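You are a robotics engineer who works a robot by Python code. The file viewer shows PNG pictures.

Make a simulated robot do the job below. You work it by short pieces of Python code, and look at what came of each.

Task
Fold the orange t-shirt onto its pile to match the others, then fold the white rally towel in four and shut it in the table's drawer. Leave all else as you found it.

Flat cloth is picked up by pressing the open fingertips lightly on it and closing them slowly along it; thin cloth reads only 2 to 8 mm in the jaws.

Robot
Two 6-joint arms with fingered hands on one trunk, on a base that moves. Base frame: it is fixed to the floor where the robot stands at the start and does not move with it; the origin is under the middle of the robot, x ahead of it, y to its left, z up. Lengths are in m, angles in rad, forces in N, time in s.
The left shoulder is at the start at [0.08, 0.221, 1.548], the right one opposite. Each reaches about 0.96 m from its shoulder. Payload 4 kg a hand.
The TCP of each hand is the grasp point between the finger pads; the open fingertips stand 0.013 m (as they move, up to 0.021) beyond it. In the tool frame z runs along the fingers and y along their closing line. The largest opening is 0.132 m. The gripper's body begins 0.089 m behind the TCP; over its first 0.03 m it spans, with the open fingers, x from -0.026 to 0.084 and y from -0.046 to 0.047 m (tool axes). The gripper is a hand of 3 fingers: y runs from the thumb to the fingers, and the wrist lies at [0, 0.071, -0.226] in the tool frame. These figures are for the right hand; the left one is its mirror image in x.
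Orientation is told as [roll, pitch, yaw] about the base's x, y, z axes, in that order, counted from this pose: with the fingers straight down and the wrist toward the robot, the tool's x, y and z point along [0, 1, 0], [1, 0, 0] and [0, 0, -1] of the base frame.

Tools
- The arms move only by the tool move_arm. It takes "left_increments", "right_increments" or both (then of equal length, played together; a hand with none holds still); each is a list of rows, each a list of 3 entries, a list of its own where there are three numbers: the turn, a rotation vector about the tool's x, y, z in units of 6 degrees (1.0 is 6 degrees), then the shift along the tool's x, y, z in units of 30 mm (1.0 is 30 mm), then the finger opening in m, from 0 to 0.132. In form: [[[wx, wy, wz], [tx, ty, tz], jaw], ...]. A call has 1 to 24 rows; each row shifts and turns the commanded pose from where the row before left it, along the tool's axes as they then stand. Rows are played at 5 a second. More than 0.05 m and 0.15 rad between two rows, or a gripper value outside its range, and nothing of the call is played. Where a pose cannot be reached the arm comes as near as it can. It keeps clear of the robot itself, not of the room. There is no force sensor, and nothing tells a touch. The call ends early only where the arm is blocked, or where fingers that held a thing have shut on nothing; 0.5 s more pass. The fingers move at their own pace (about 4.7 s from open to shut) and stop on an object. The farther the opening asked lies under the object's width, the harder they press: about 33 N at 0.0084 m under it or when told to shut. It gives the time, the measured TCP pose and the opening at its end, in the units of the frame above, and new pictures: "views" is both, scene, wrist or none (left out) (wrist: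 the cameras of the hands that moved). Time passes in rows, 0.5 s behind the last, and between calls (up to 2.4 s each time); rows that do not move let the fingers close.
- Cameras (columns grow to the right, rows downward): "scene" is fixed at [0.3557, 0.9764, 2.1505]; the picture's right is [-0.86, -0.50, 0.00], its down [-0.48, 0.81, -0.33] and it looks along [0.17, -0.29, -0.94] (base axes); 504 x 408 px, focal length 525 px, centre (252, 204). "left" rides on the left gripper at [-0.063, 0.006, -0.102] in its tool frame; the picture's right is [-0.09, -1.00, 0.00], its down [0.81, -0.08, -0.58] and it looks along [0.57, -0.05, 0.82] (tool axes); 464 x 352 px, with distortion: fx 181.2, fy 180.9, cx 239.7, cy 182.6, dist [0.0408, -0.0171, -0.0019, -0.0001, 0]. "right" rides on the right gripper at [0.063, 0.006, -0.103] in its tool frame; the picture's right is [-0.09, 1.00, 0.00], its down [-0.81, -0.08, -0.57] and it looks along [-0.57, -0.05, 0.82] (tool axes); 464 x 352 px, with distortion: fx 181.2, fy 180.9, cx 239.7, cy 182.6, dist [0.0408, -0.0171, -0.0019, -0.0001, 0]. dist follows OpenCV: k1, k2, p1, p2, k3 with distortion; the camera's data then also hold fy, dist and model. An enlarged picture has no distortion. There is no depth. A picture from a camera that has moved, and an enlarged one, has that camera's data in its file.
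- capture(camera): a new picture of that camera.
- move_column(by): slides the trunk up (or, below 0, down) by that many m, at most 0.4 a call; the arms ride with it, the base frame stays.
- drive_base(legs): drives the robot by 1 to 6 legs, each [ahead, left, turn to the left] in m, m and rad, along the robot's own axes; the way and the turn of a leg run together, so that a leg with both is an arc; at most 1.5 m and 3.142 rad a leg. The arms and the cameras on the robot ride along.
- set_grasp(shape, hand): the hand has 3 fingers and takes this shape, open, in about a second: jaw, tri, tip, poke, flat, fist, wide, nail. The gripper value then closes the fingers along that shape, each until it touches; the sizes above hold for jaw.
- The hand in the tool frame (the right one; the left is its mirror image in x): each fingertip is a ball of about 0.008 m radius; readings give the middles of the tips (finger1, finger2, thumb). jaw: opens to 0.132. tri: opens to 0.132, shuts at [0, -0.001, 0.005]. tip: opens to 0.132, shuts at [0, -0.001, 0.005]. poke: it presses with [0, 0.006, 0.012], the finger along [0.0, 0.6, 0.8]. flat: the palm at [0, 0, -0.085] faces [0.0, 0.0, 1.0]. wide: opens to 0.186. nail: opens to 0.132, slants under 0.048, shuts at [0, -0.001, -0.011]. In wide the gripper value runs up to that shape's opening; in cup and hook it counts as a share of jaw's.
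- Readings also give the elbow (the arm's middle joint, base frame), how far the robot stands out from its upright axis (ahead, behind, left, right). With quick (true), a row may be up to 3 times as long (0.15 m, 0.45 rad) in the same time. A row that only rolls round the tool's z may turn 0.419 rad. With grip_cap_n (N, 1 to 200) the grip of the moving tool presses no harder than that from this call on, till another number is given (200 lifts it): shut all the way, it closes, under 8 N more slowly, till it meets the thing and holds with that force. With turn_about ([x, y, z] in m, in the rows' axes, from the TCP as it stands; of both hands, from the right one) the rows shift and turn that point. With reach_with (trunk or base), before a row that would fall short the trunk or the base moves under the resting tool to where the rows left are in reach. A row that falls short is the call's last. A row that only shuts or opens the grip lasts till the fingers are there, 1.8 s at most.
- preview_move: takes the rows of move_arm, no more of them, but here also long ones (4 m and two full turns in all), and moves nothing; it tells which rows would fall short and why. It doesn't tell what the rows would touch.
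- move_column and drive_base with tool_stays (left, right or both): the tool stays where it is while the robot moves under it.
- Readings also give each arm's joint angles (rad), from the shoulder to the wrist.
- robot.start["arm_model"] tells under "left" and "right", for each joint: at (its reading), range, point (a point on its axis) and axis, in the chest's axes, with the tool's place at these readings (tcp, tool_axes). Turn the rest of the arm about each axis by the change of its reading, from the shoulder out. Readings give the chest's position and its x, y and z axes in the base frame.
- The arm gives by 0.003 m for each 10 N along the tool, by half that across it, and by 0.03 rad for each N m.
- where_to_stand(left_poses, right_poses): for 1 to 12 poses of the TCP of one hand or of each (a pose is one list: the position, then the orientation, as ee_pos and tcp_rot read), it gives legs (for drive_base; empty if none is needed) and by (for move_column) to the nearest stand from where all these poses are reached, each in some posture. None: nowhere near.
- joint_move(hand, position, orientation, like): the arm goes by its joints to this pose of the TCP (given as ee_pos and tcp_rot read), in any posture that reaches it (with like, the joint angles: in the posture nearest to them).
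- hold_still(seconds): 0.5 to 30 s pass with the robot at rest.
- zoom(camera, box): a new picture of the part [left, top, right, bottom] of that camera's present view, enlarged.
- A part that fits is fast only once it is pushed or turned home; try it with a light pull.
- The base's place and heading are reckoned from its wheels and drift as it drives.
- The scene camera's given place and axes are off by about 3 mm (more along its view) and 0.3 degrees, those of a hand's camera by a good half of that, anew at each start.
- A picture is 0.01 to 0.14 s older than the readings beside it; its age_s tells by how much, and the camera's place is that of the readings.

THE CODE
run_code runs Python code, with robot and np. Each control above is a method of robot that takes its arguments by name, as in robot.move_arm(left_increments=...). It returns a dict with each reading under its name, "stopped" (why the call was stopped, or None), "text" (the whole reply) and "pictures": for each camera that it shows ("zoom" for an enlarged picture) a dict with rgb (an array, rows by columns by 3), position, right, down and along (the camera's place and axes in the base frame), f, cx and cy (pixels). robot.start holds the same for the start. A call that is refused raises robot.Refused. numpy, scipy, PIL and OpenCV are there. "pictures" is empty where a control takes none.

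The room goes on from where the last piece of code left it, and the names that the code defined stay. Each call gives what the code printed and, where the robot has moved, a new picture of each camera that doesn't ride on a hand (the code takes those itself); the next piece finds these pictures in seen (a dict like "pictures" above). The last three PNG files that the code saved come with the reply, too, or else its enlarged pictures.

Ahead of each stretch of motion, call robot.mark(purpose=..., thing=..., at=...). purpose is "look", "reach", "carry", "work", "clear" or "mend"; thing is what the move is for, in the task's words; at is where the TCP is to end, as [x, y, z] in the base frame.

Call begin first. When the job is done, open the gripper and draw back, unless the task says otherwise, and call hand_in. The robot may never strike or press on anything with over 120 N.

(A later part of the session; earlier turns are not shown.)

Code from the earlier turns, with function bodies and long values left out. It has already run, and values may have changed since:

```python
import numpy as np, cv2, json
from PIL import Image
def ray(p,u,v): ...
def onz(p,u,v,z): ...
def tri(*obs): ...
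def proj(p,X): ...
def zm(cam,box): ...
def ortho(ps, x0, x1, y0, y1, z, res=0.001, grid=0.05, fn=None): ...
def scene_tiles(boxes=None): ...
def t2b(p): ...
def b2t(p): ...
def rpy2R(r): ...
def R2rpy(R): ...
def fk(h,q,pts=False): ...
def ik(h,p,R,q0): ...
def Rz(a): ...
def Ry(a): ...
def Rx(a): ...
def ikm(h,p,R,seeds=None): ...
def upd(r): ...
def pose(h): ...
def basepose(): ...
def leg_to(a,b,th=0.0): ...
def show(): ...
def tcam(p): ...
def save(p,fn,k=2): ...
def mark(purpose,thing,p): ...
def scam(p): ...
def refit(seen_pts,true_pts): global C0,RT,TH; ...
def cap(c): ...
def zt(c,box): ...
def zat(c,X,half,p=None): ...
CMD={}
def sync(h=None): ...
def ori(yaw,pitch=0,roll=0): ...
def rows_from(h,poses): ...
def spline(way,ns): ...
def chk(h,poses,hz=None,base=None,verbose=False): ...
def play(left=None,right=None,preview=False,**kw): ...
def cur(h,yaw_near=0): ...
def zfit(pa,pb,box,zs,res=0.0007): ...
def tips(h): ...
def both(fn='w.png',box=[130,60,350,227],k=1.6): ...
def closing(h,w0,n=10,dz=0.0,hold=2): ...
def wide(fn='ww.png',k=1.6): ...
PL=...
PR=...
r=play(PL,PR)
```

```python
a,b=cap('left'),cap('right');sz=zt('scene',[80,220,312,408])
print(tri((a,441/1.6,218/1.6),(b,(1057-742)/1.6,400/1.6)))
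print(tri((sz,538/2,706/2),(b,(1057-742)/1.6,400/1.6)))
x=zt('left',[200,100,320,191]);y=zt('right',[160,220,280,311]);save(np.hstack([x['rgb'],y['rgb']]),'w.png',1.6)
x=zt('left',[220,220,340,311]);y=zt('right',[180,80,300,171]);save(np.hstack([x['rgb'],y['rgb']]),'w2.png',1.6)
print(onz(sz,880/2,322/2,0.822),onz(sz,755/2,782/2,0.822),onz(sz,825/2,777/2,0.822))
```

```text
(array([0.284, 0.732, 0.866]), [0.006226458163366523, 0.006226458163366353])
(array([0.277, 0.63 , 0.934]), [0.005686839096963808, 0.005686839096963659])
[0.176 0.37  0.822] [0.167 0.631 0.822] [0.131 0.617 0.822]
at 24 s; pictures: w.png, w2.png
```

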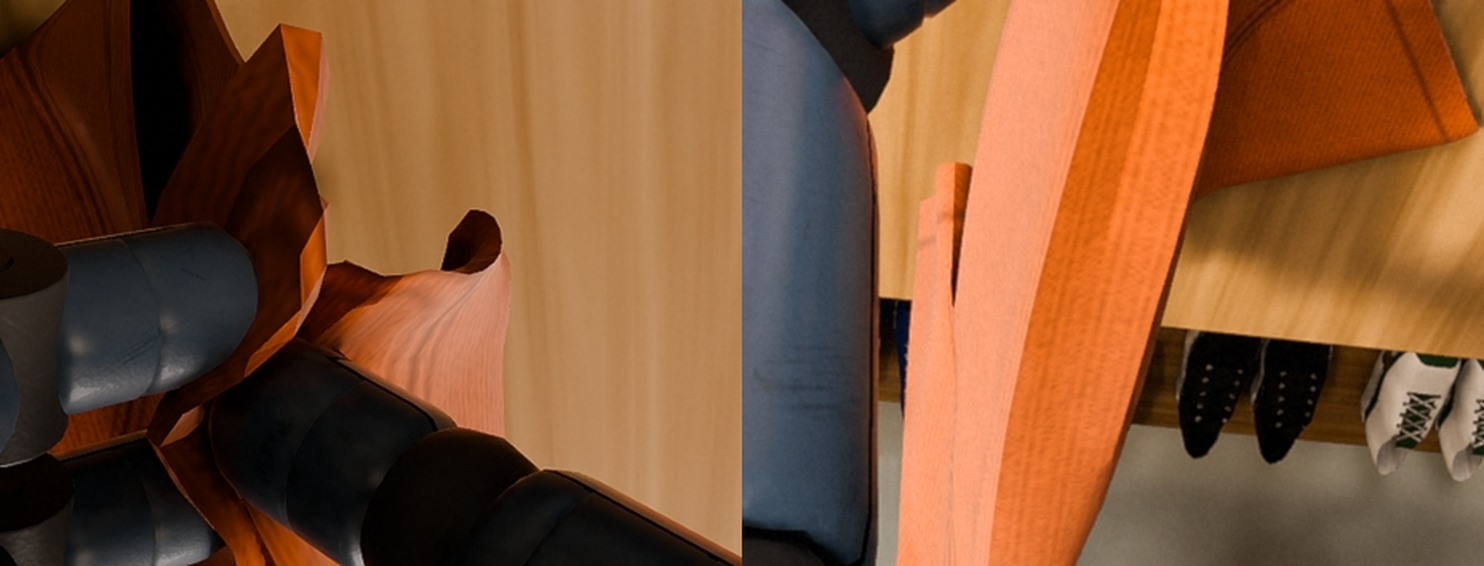

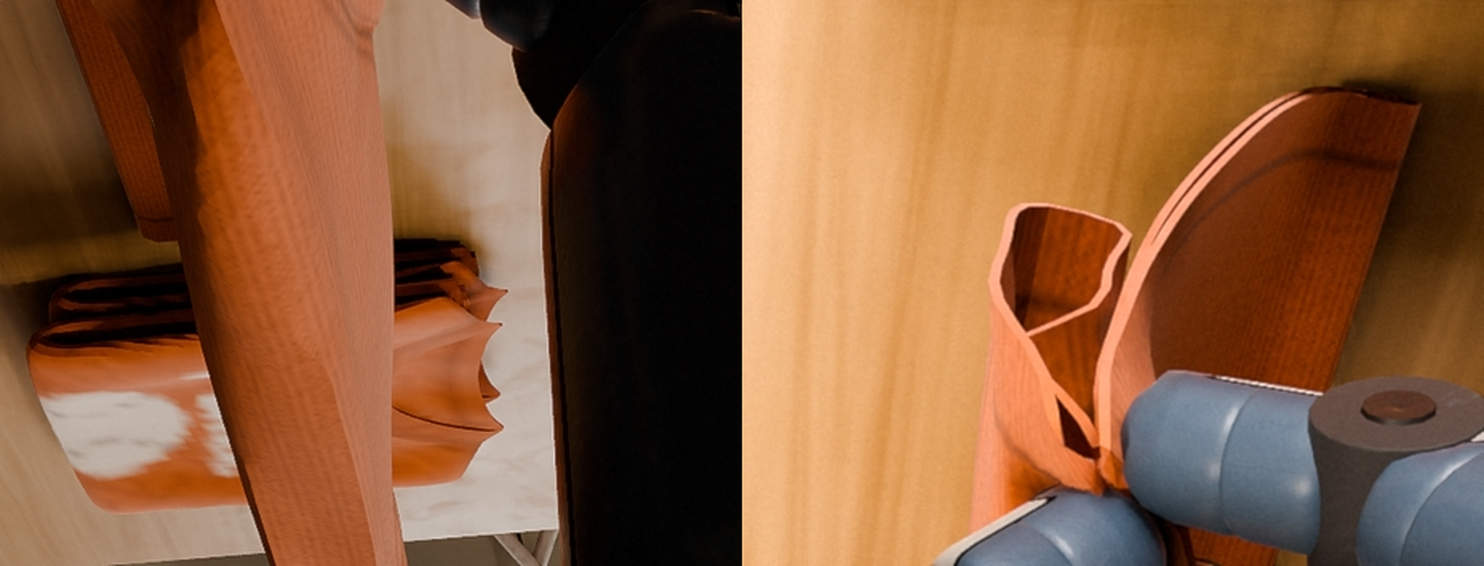

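```python
mark('work','orange t-shirt',[0.465,0.40,0.842])
def pair(way,ns,bl,br,yl=163,yr=-163,da=0.003):
    "way rows: a,z,pitch,jaw"
    L=spline([cur('left',yl)]+[[a+da,bl,z,yl,pt,0,w] for a,z,pt,w in way],ns)
    R=spline([cur('right',yr)]+[[a,br,z,yr,pt,0,w] for a,z,pt,w in way],ns)
    return L,R
PL,PR=pair([(0.256,0.982,3,0),(0.31,0.955,6,0),(0.362,0.897,10,0)],[3,4,5],0.778,0.40)
chk('left',PL);chk('right',PR)
r=play(PL,PR)
wide();
save(zt('scene',[80,220,312,408]),'s.png',2)
```

```text
left max err 0.0000 min margin 0.03 last q [-0.007  0.431  0.     1.474  0.177 -1.402  2.91 ]
right max err 0.0000 min margin 0.06 last q [-0.035  0.452  0.     1.442  0.186 -1.395  2.888]
left at [0.365 0.778 0.896] err mm [ 0.199  0.212 -0.6  ] rot err deg [ 0.079  0.346 -0.182] w 0.01
right at [0.363 0.401 0.896] err mm [ 1.055  0.669 -0.5  ] rot err deg [-0.044  0.236 -0.068] w 0.01
t 27.9 chest 1.3783 ["left joints allow a turn about the tool's z of: [1.571, 0.0]", "right joints allow a turn about the tool's z of: [0.0, -1.571]"]
at 28 s; pictures: scene, ww.png, s.png
```

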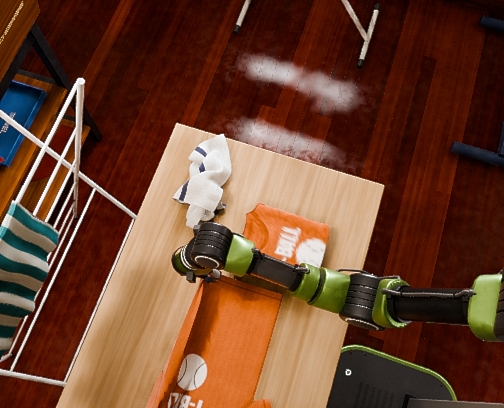

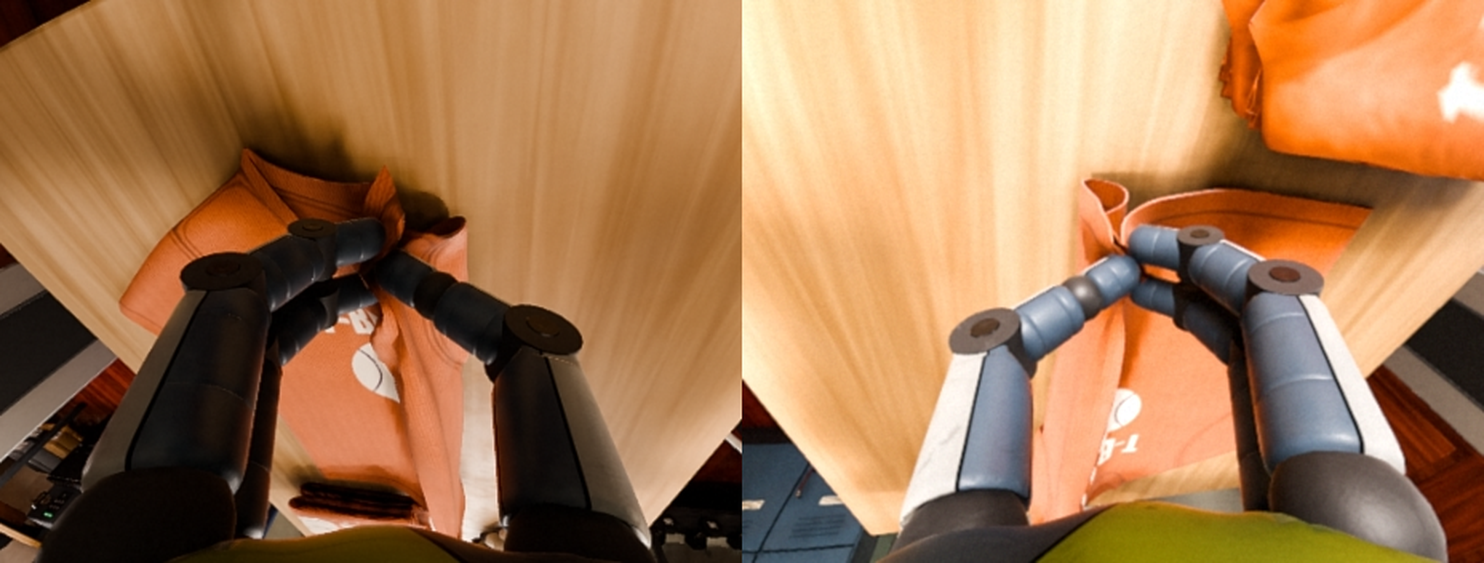

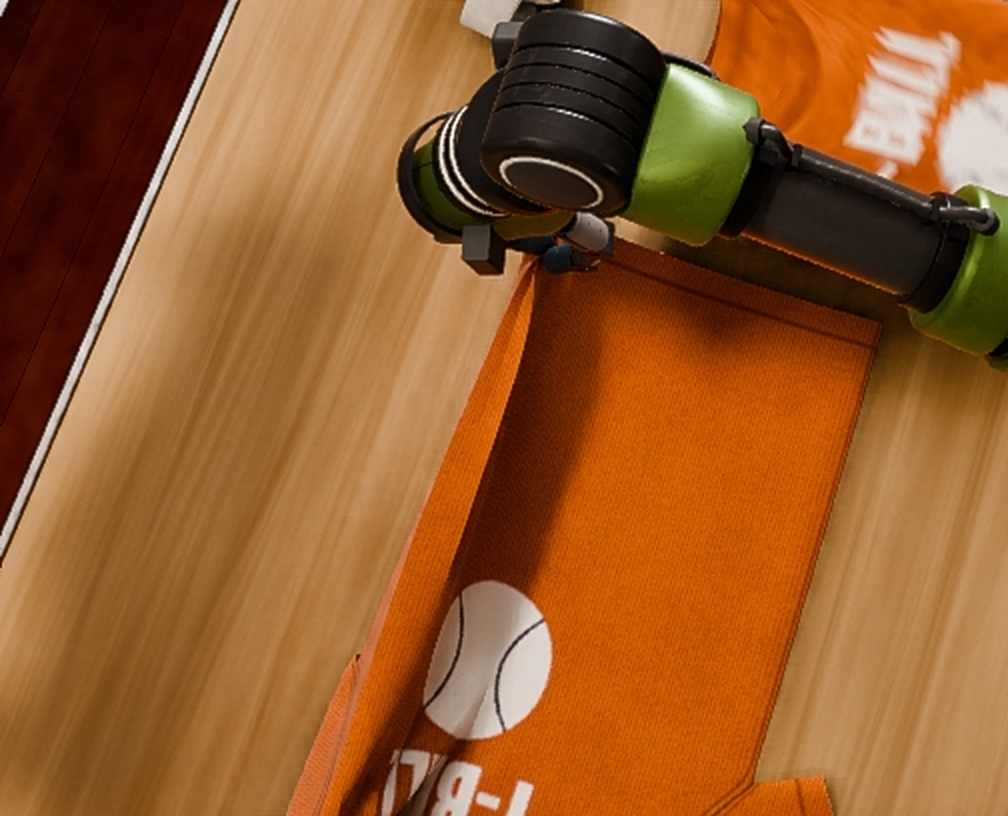

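```python
x=zt('left',[190,100,340,214]);y=zt('left',[200,170,350,284]);save(np.hstack([x['rgb'],y['rgb']]),'w.png',1.6)
x=zt('right',[150,230,280,329]);y=zt('right',[180,80,300,171]);save(np.hstack([x['rgb'],y['rgb']]),'w2.png',1.6)
save(zt('scene',[130,340,214,408]),'s.png',2)
```

```text
at 28 s; pictures: w.png, w2.png, s.png
```

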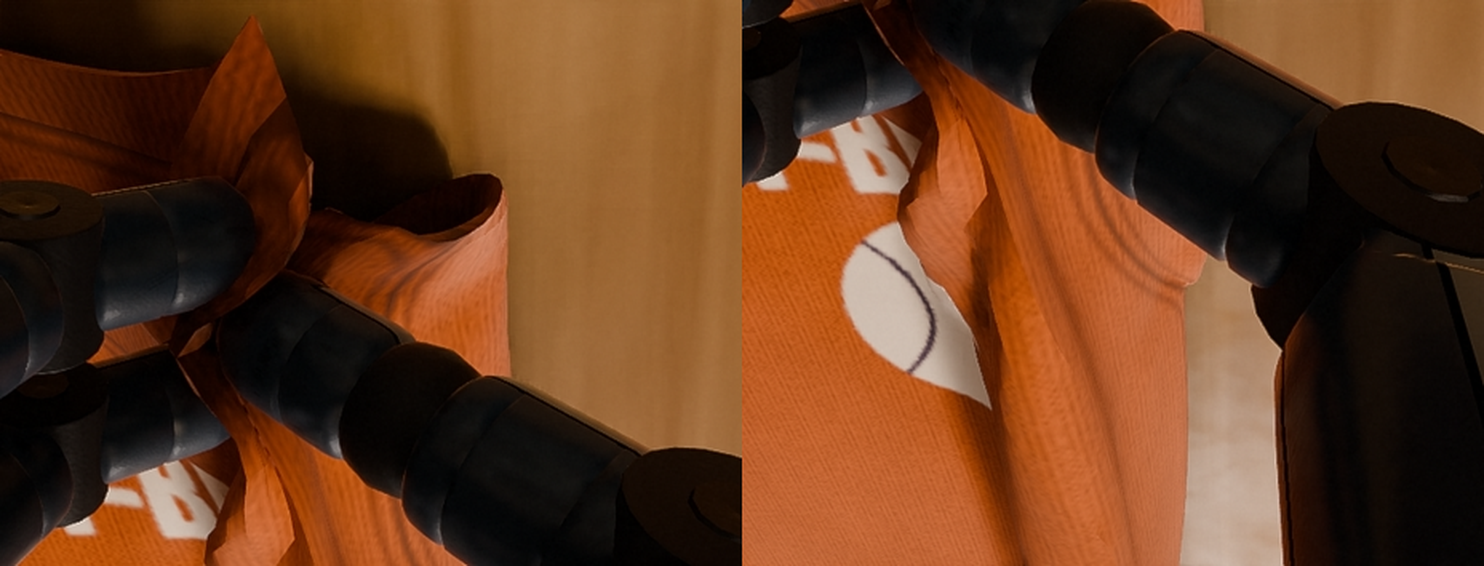

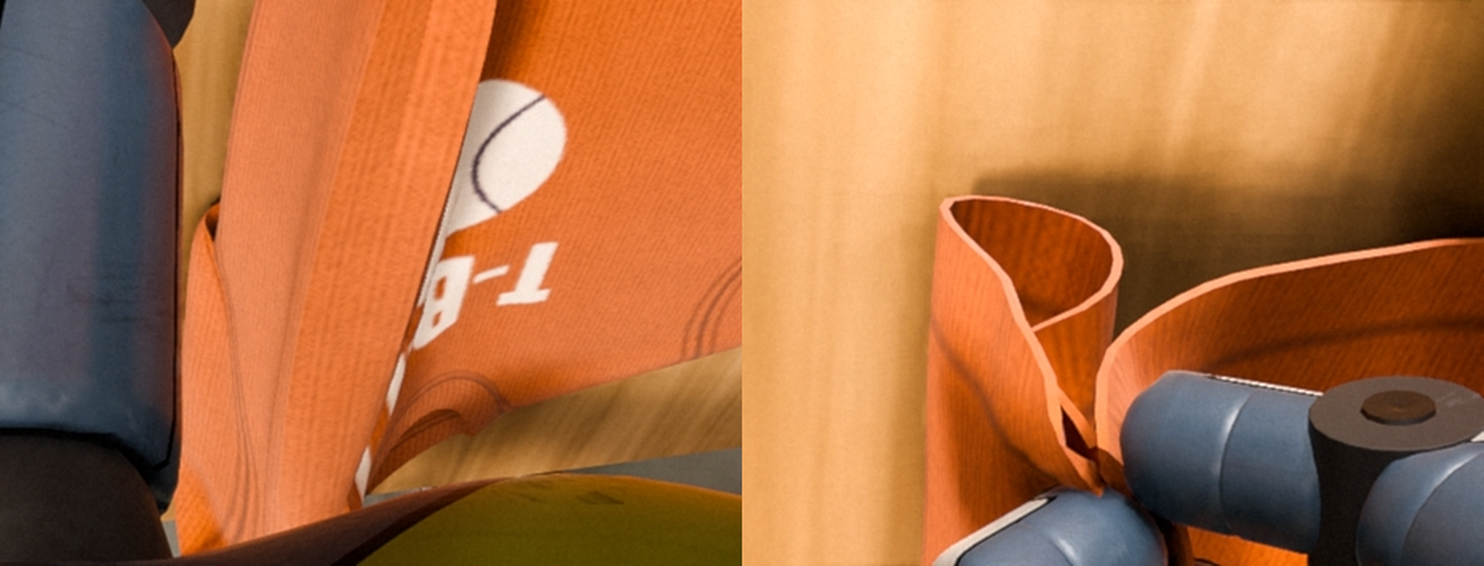

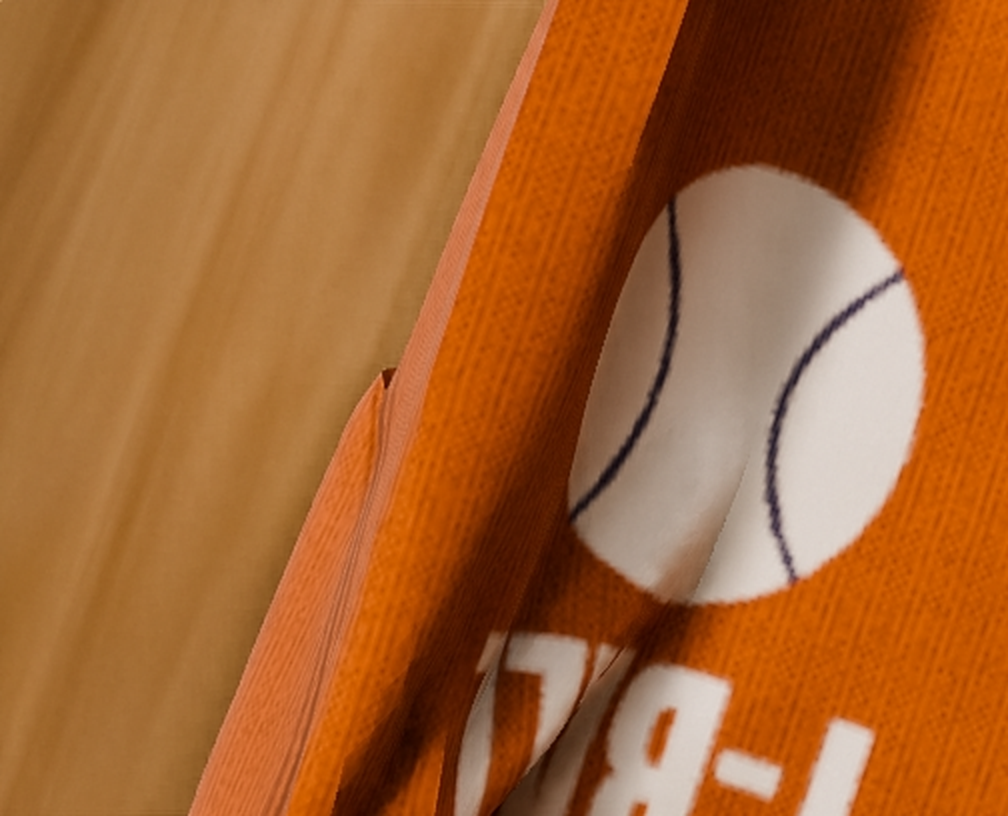

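```python
PL,PR=pair([(0.385,0.880,10,0),(0.44,0.862,7,0),(0.485,0.843,3,0)],[2,4,5],0.778,0.40)
chk('left',PL);chk('right',PR)
play(PL,PR,preview=True);
```

```text
left max err 0.0000 min margin 0.10 last q [-0.002  0.741  0.     0.777  0.222 -0.902  2.795]
right max err 0.0000 min margin 0.12 last q [-0.033  0.78   0.     0.705  0.24  -0.875  2.763]
every row is in reach
left fingertips at the last pose, as now bent (base frame): [[0.616, 1.232, 0.84], [0.614, 1.209, 0.84], [0.627, 1.22, 0.843]]
right fingertips at the last pose, as now bent (base frame): [[0.704, 0.837, 0.841], [0.694, 0.859, 0.841], [0.71, 0.854, 0.842]]
at 28 s; pictures: scene
```

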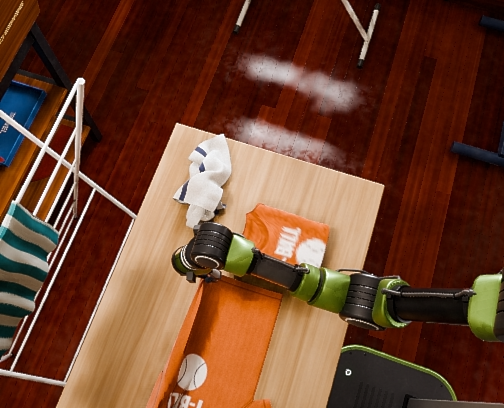

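```python
mark('work','orange t-shirt',[0.485,0.40,0.843])
r=play(PL,PR)
wide();
save(zt('scene',[80,220,312,408]),'s.png',2)
both();
```

```text
left at [0.489 0.778 0.842] err mm [ 0.715  0.212 -0.5  ] rot err deg [-0.278  0.201 -0.166] w 0.01
right at [0.486 0.4   0.842] err mm [ 1.337  0.107 -0.5  ] rot err deg [ 0.005  0.117 -0.012] w 0.01
t 30.7 chest 1.3783 ["left joints allow a turn about the tool's z of: [0.698, 0.0]", "right joints allow a turn about the tool's z of: [0.175, -0.524]"]
at 31 s; pictures: scene, ww.png, s.png, w.png
```

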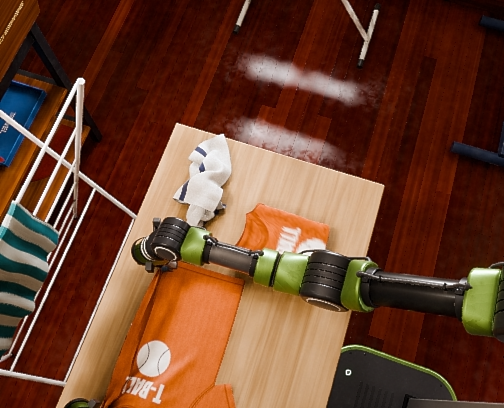

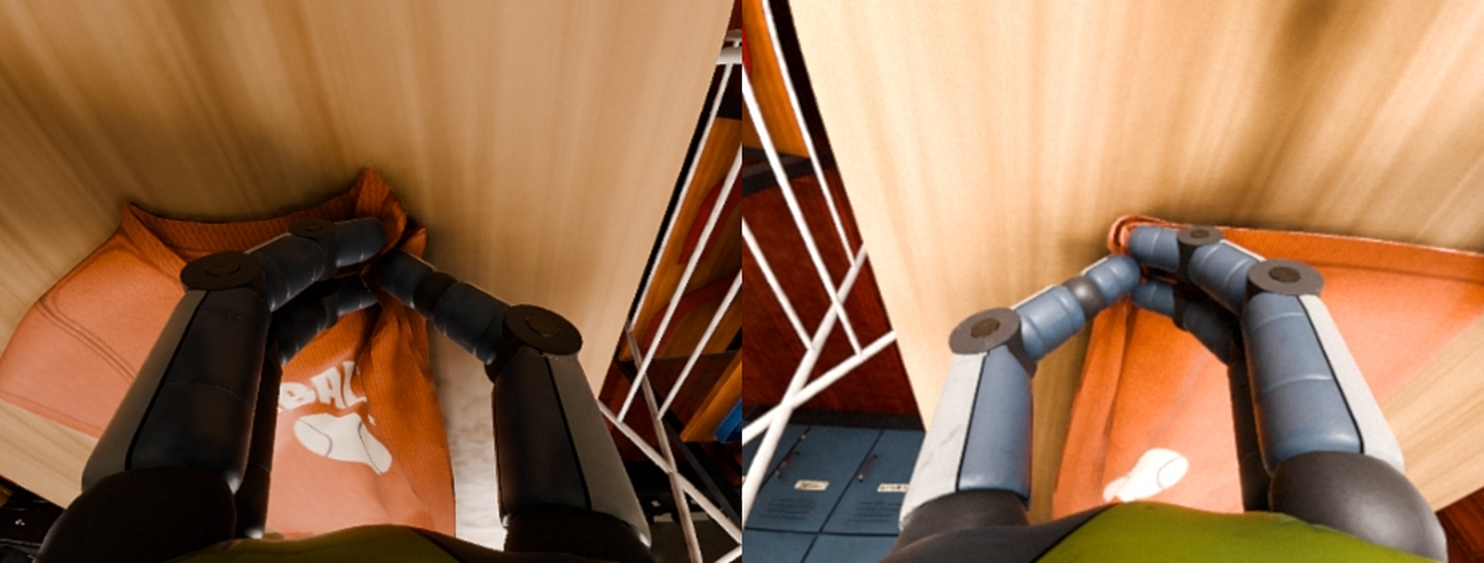

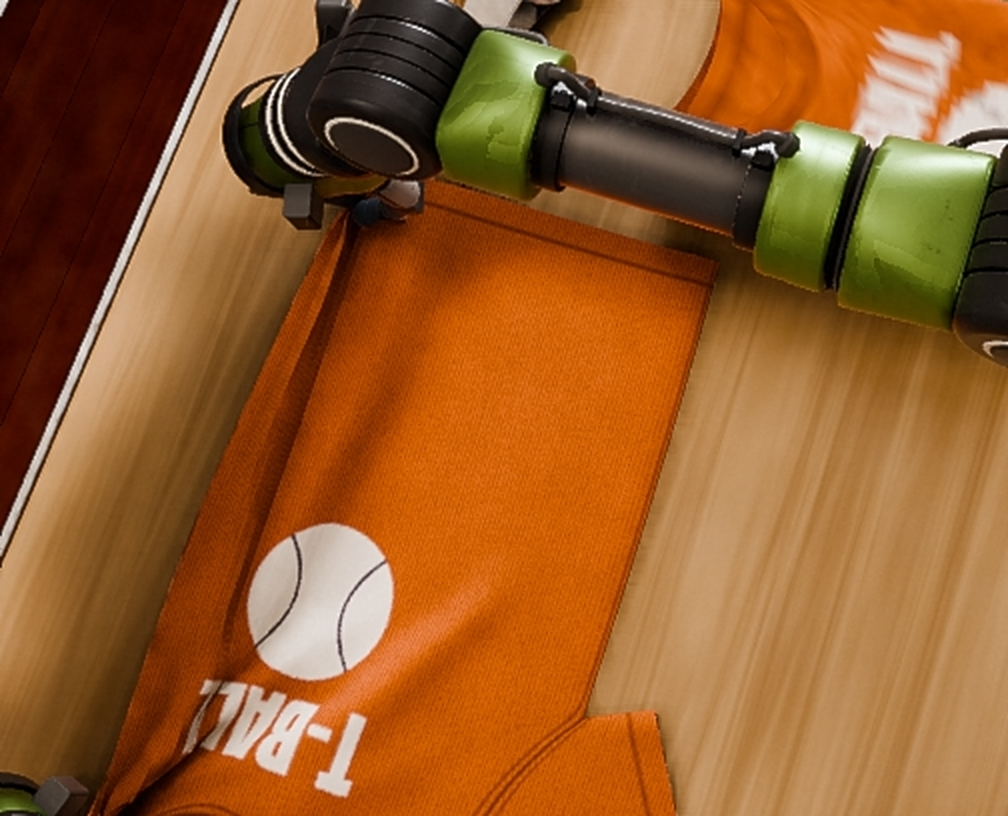

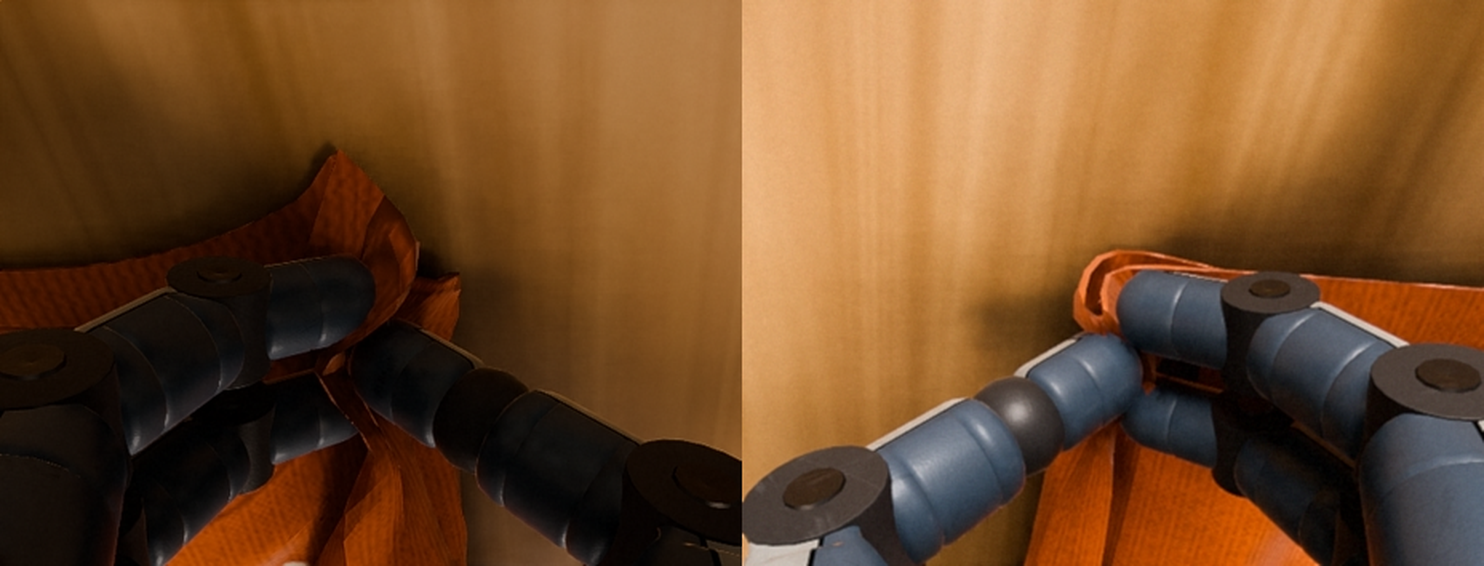

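```python
mark('clear','orange t-shirt',[0.48,0.40,0.885])
PL,PR=pair([(0.492,0.843,1,0.022),(0.498,0.850,0,0.04),(0.485,0.885,0,0.04)],[3,4,3],0.778,0.40)
PL2=spline([np.r_[PL[-1][0],163,0,0,0.04],[0.43,0.773,0.915,163,0,0,0.04],[0.355,0.768,0.905,163,1.5,0,0.04]],[3,4])
PR2=spline([np.r_[PR[-1][0],-163,0,0,0.04],[0.43,0.40,0.915,-163,0,0,0.04],[0.352,0.403,0.905,-163,1.5,0,0.04]],[3,4])
chk('left',PL+PL2);chk('right',PR+PR2)
r=play(PL+PL2,PR+PR2)
a,b=wide();
sz=zt('scene',[80,220,312,408])
ortho([sz],0.1,0.62,0.3,0.9,0.824,fn='o1.png',res=0.0007);
A=ortho([a],0.1,0.62,0.3,0.9,0.824,fn='o2.png',res=0.0008);B=ortho([b],0.1,0.62,0.3,0.9,0.824,fn='o3.png',res=0.0008)
Image.fromarray(np.hstack([np.array(Image.open('o2.png')),np.array(Image.open('o3.png'))])).save('o4.png')
import os;os.remove('o2.png');os.remove('o3.png')
```

```text
left max err 0.0000 min margin 0.09 last q [-0.031  0.313  0.     1.659  0.161 -1.318  2.916]
right max err 0.0000 min margin 0.12 last q [-0.042  0.332  0.     1.633  0.184 -1.316  2.879]
left at [0.356 0.768 0.905] err mm [ 0.827  0.381 -0.4  ] rot err deg [ 0.086  0.151 -0.086] w 0.0388
right at [0.353 0.403 0.905] err mm [ 0.897  0.342 -0.4  ] rot err deg [0.112 0.092 0.003] w 0.0396
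t 35.0 chest 1.3783 ["left joints allow a turn about the tool's z of: [1.571, 0.0]", "right joints allow a turn about the tool's z of: [0.0, -1.571]"]
at 35 s; pictures: scene, ww.png, o1.png, o4.png
```

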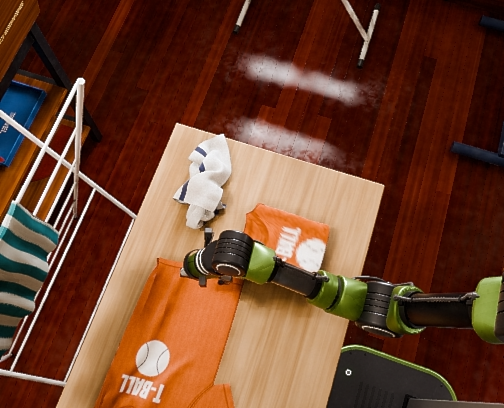

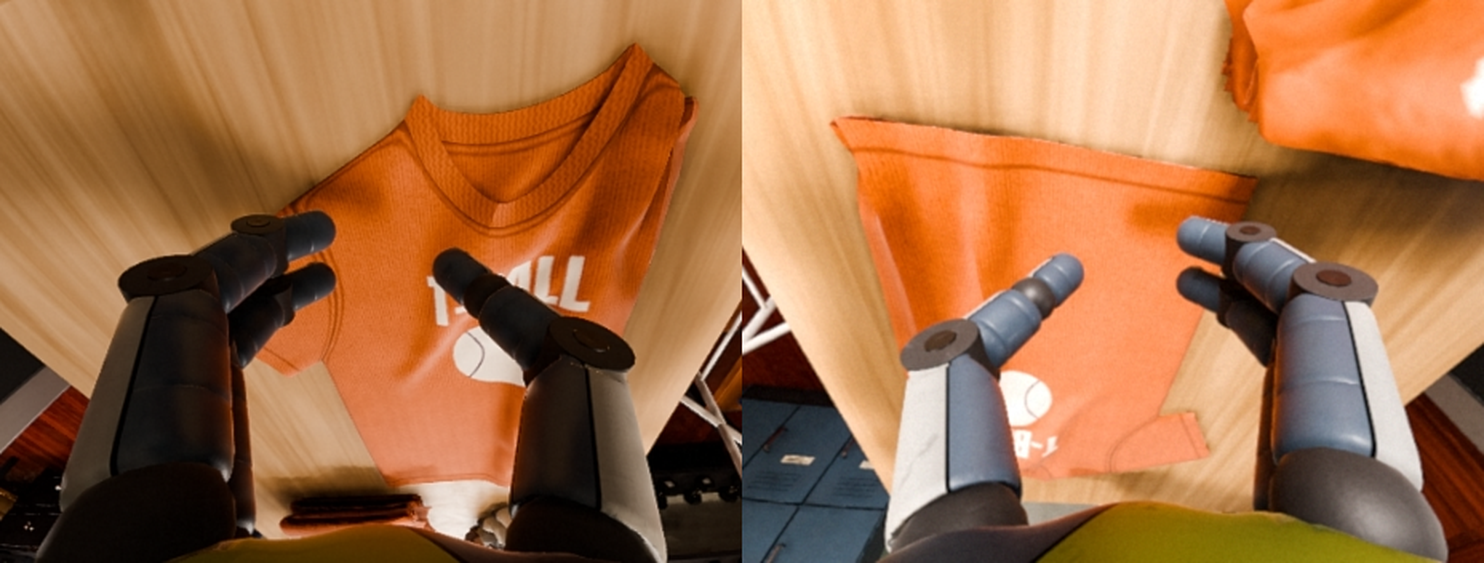

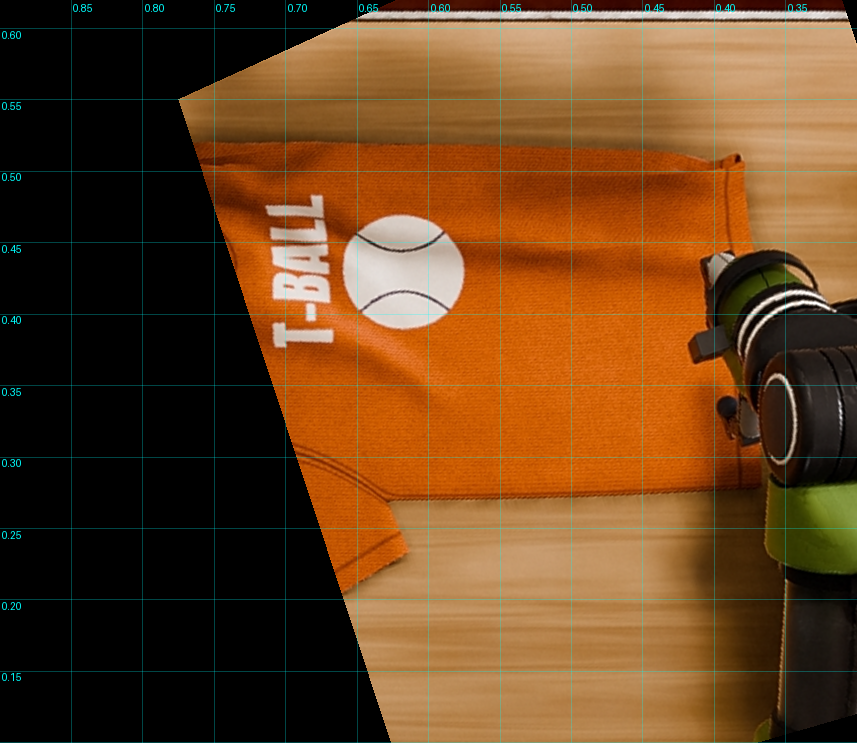

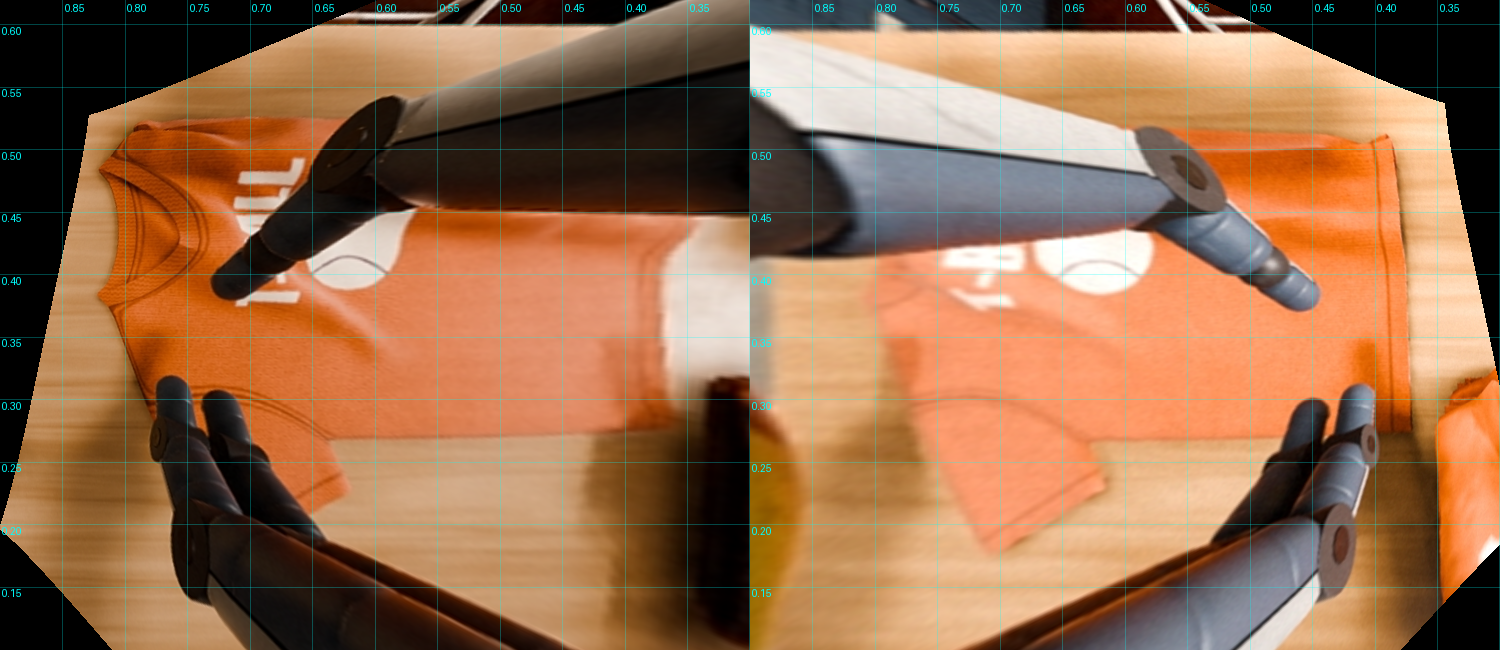

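```python
mark('reach','orange t-shirt',[0.354,0.399,0.833])
PL=spline([cur('left',163),[0.348,0.763,0.848,163,1.5,0,0.046],[0.348,0.763,0.8325,163,1.5,0,0.046]],[4,3])
PR=spline([cur('right',-163),[0.354,0.399,0.848,-163,1.5,0,0.046],[0.354,0.399,0.8325,-163,1.5,0,0.046]],[4,3])
def close_after(P,n=9,hold=2,dz=0.0):
    p,R,w0=P[-1]
    out=[(p,R,w0)]+[(p+np.array([0,0,dz*i/n]),R,w0*(1-i/n)) for i in range(1,n+1)]
    return P+out+[out[-1]]*hold
r=play(close_after(PL),close_after(PR))
print(tips('left'),tips('right'))
wide();both();
```

```text
left at [0.348 0.763 0.833] err mm [0.269 0.261 0.6  ] rot err deg [ 0.119  0.261 -0.086] w 0.0088
right at [0.355 0.4   0.833] err mm [0.509 0.681 0.7  ] rot err deg [0.112 0.092 0.003] w 0.01
t 41.3 chest 1.3783 ["left joints allow a turn about the tool's z of: [1.92, 0.0]", "right joints allow a turn about the tool's z of: [0.0, -1.92]"]
[[0.344 0.777 0.831]
 [0.337 0.754 0.83 ]
 [0.353 0.762 0.833]] [[0.351 0.386 0.832]
 [0.345 0.409 0.832]
 [0.359 0.401 0.834]]
at 41 s; pictures: scene, ww.png, w.png
```

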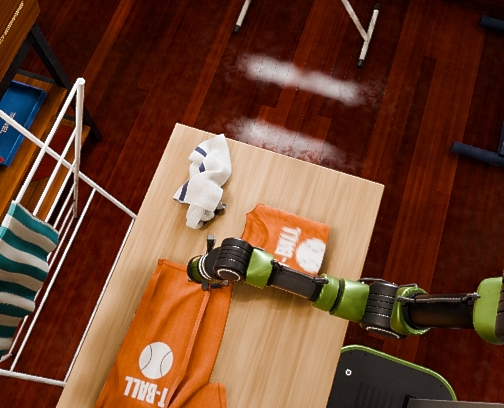

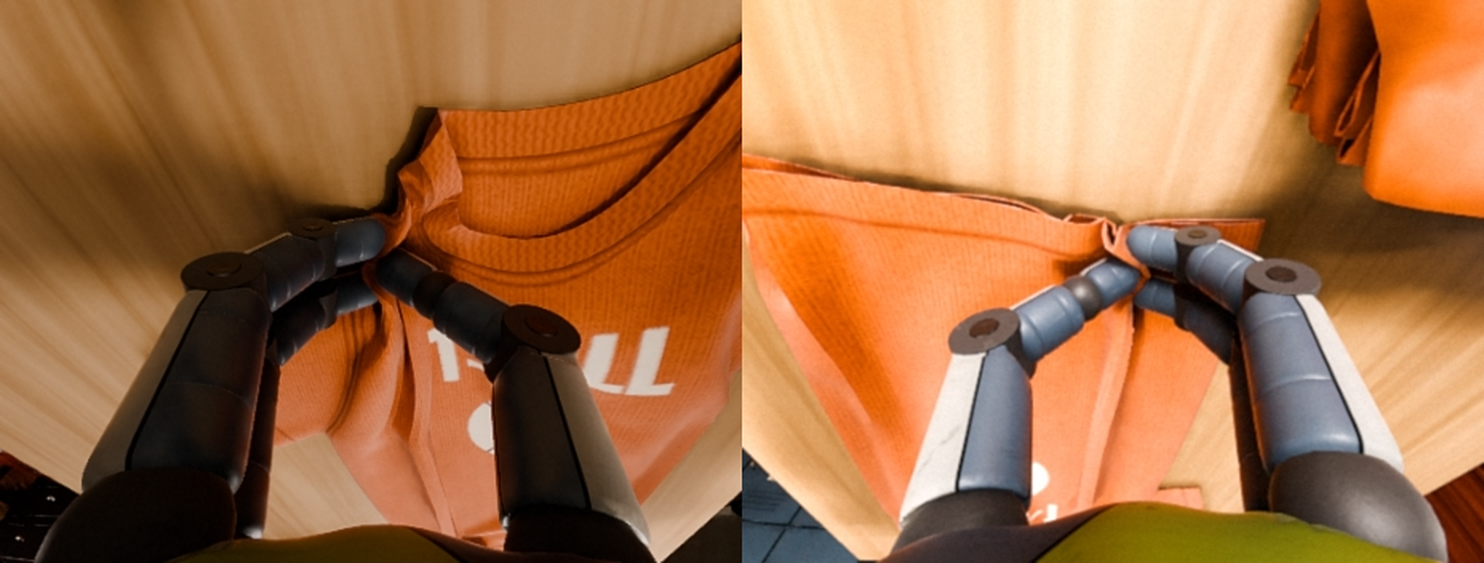

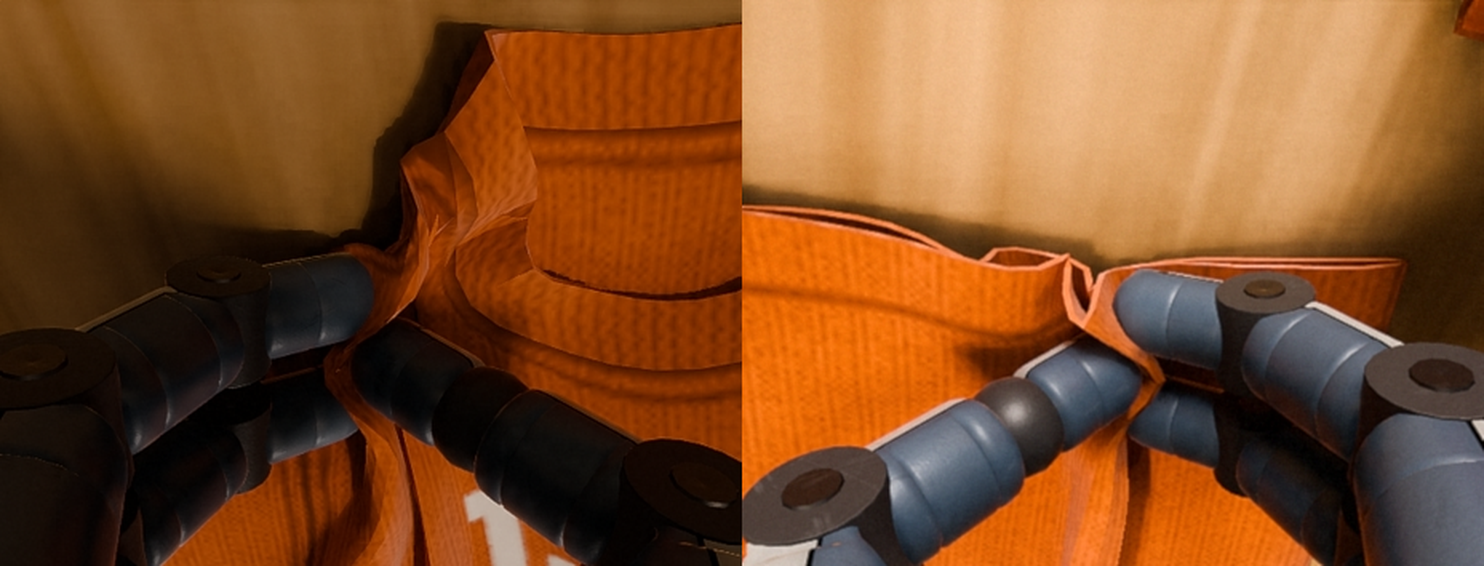

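```python
mark('work','orange t-shirt',[0.51,0.397,1.0])
PL,PR=pair([(0.368,0.862,0,0),(0.445,0.935,-5,0),(0.51,1.0,-10,0)],[3,5,5],0.766,0.396,da=-0.004)
chk('left',PL);chk('right',PR)
r=play(PL,PR)
wide();
save(zt('scene',[80,220,312,408]),'s.png',2)
```

```text
left max err 0.0000 min margin 0.11 last q [-0.024  0.666  0.     1.316  0.169 -1.133  2.872]
right max err 0.0000 min margin 0.17 last q [-0.027  0.708  0.     1.242  0.209 -1.11   2.819]
left at [0.507 0.767 0.999] err mm [ 1.094  0.747 -0.9  ] rot err deg [0.125 0.311 0.161] w 0.0086
right at [0.512 0.397 0.999] err mm [ 1.838  0.738 -0.8  ] rot err deg [ 0.121  0.088 -0.04 ] w 0.01
t 44.5 chest 1.3783 ["left joints allow a turn about the tool's z of: [2.094, 0.0]", "right joints allow a turn about the tool's z of: [0.0, -1.745]"]
at 45 s; pictures: scene, ww.png, s.png
```

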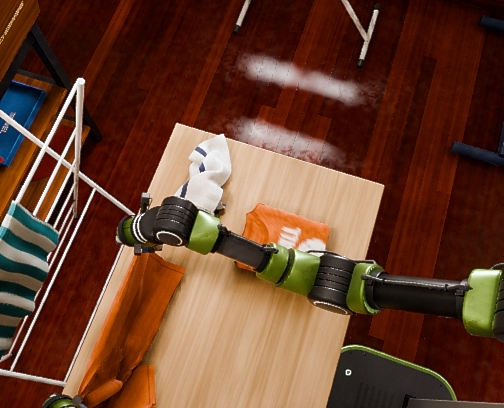

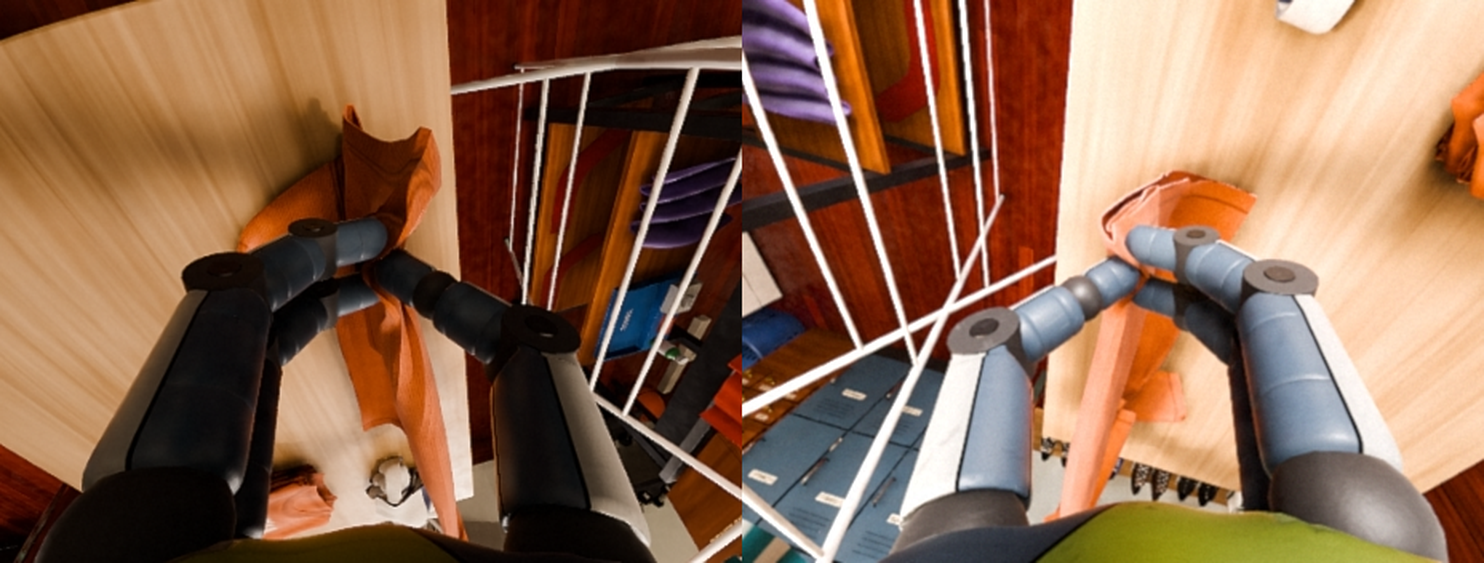

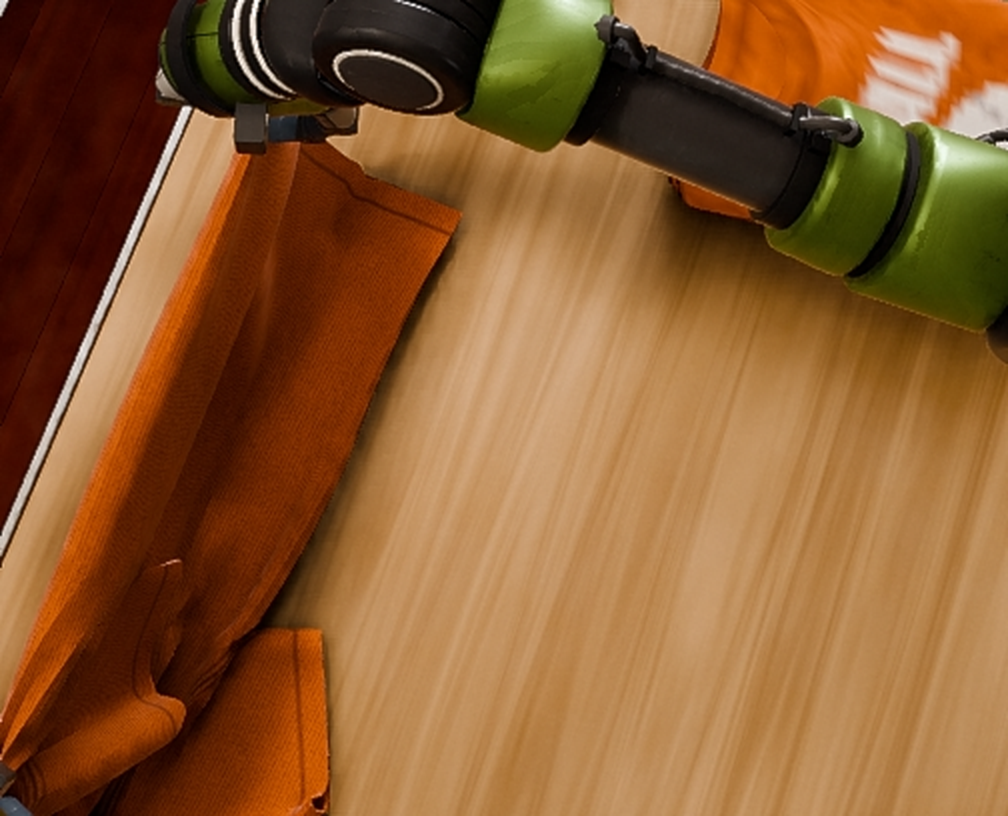

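```python
sz=zt('scene',[80,220,312,408])
print('far flap hem corner',onz(sz,462/2,212/2,0.823),'underarm',onz(sz,262/2,628/2,0.823),'sleeve',onz(sz,322/2,630/2,0.823),onz(sz,328/2,800/2,0.823))
x=zt('left',[130,50,300,179]);y=zt('left',[180,170,320,276]);save(np.hstack([x['rgb'],y['rgb']]),'w.png',1.6)
x2=zt('right',[170,210,320,324]);y2=zt('right',[200,80,340,186]);save(np.hstack([x2['rgb'],y2['rgb']]),'w2.png',1.6)
s2=zt('scene',[70,330,166,408]);save(s2,'s.png',2)
```

```text
far flap hem corner [0.43  0.386 0.823] underarm [0.453 0.641 0.823] sleeve [0.421 0.632 0.823] [0.385 0.713 0.823]
at 49 s; pictures: w.png, w2.png, s.png
```

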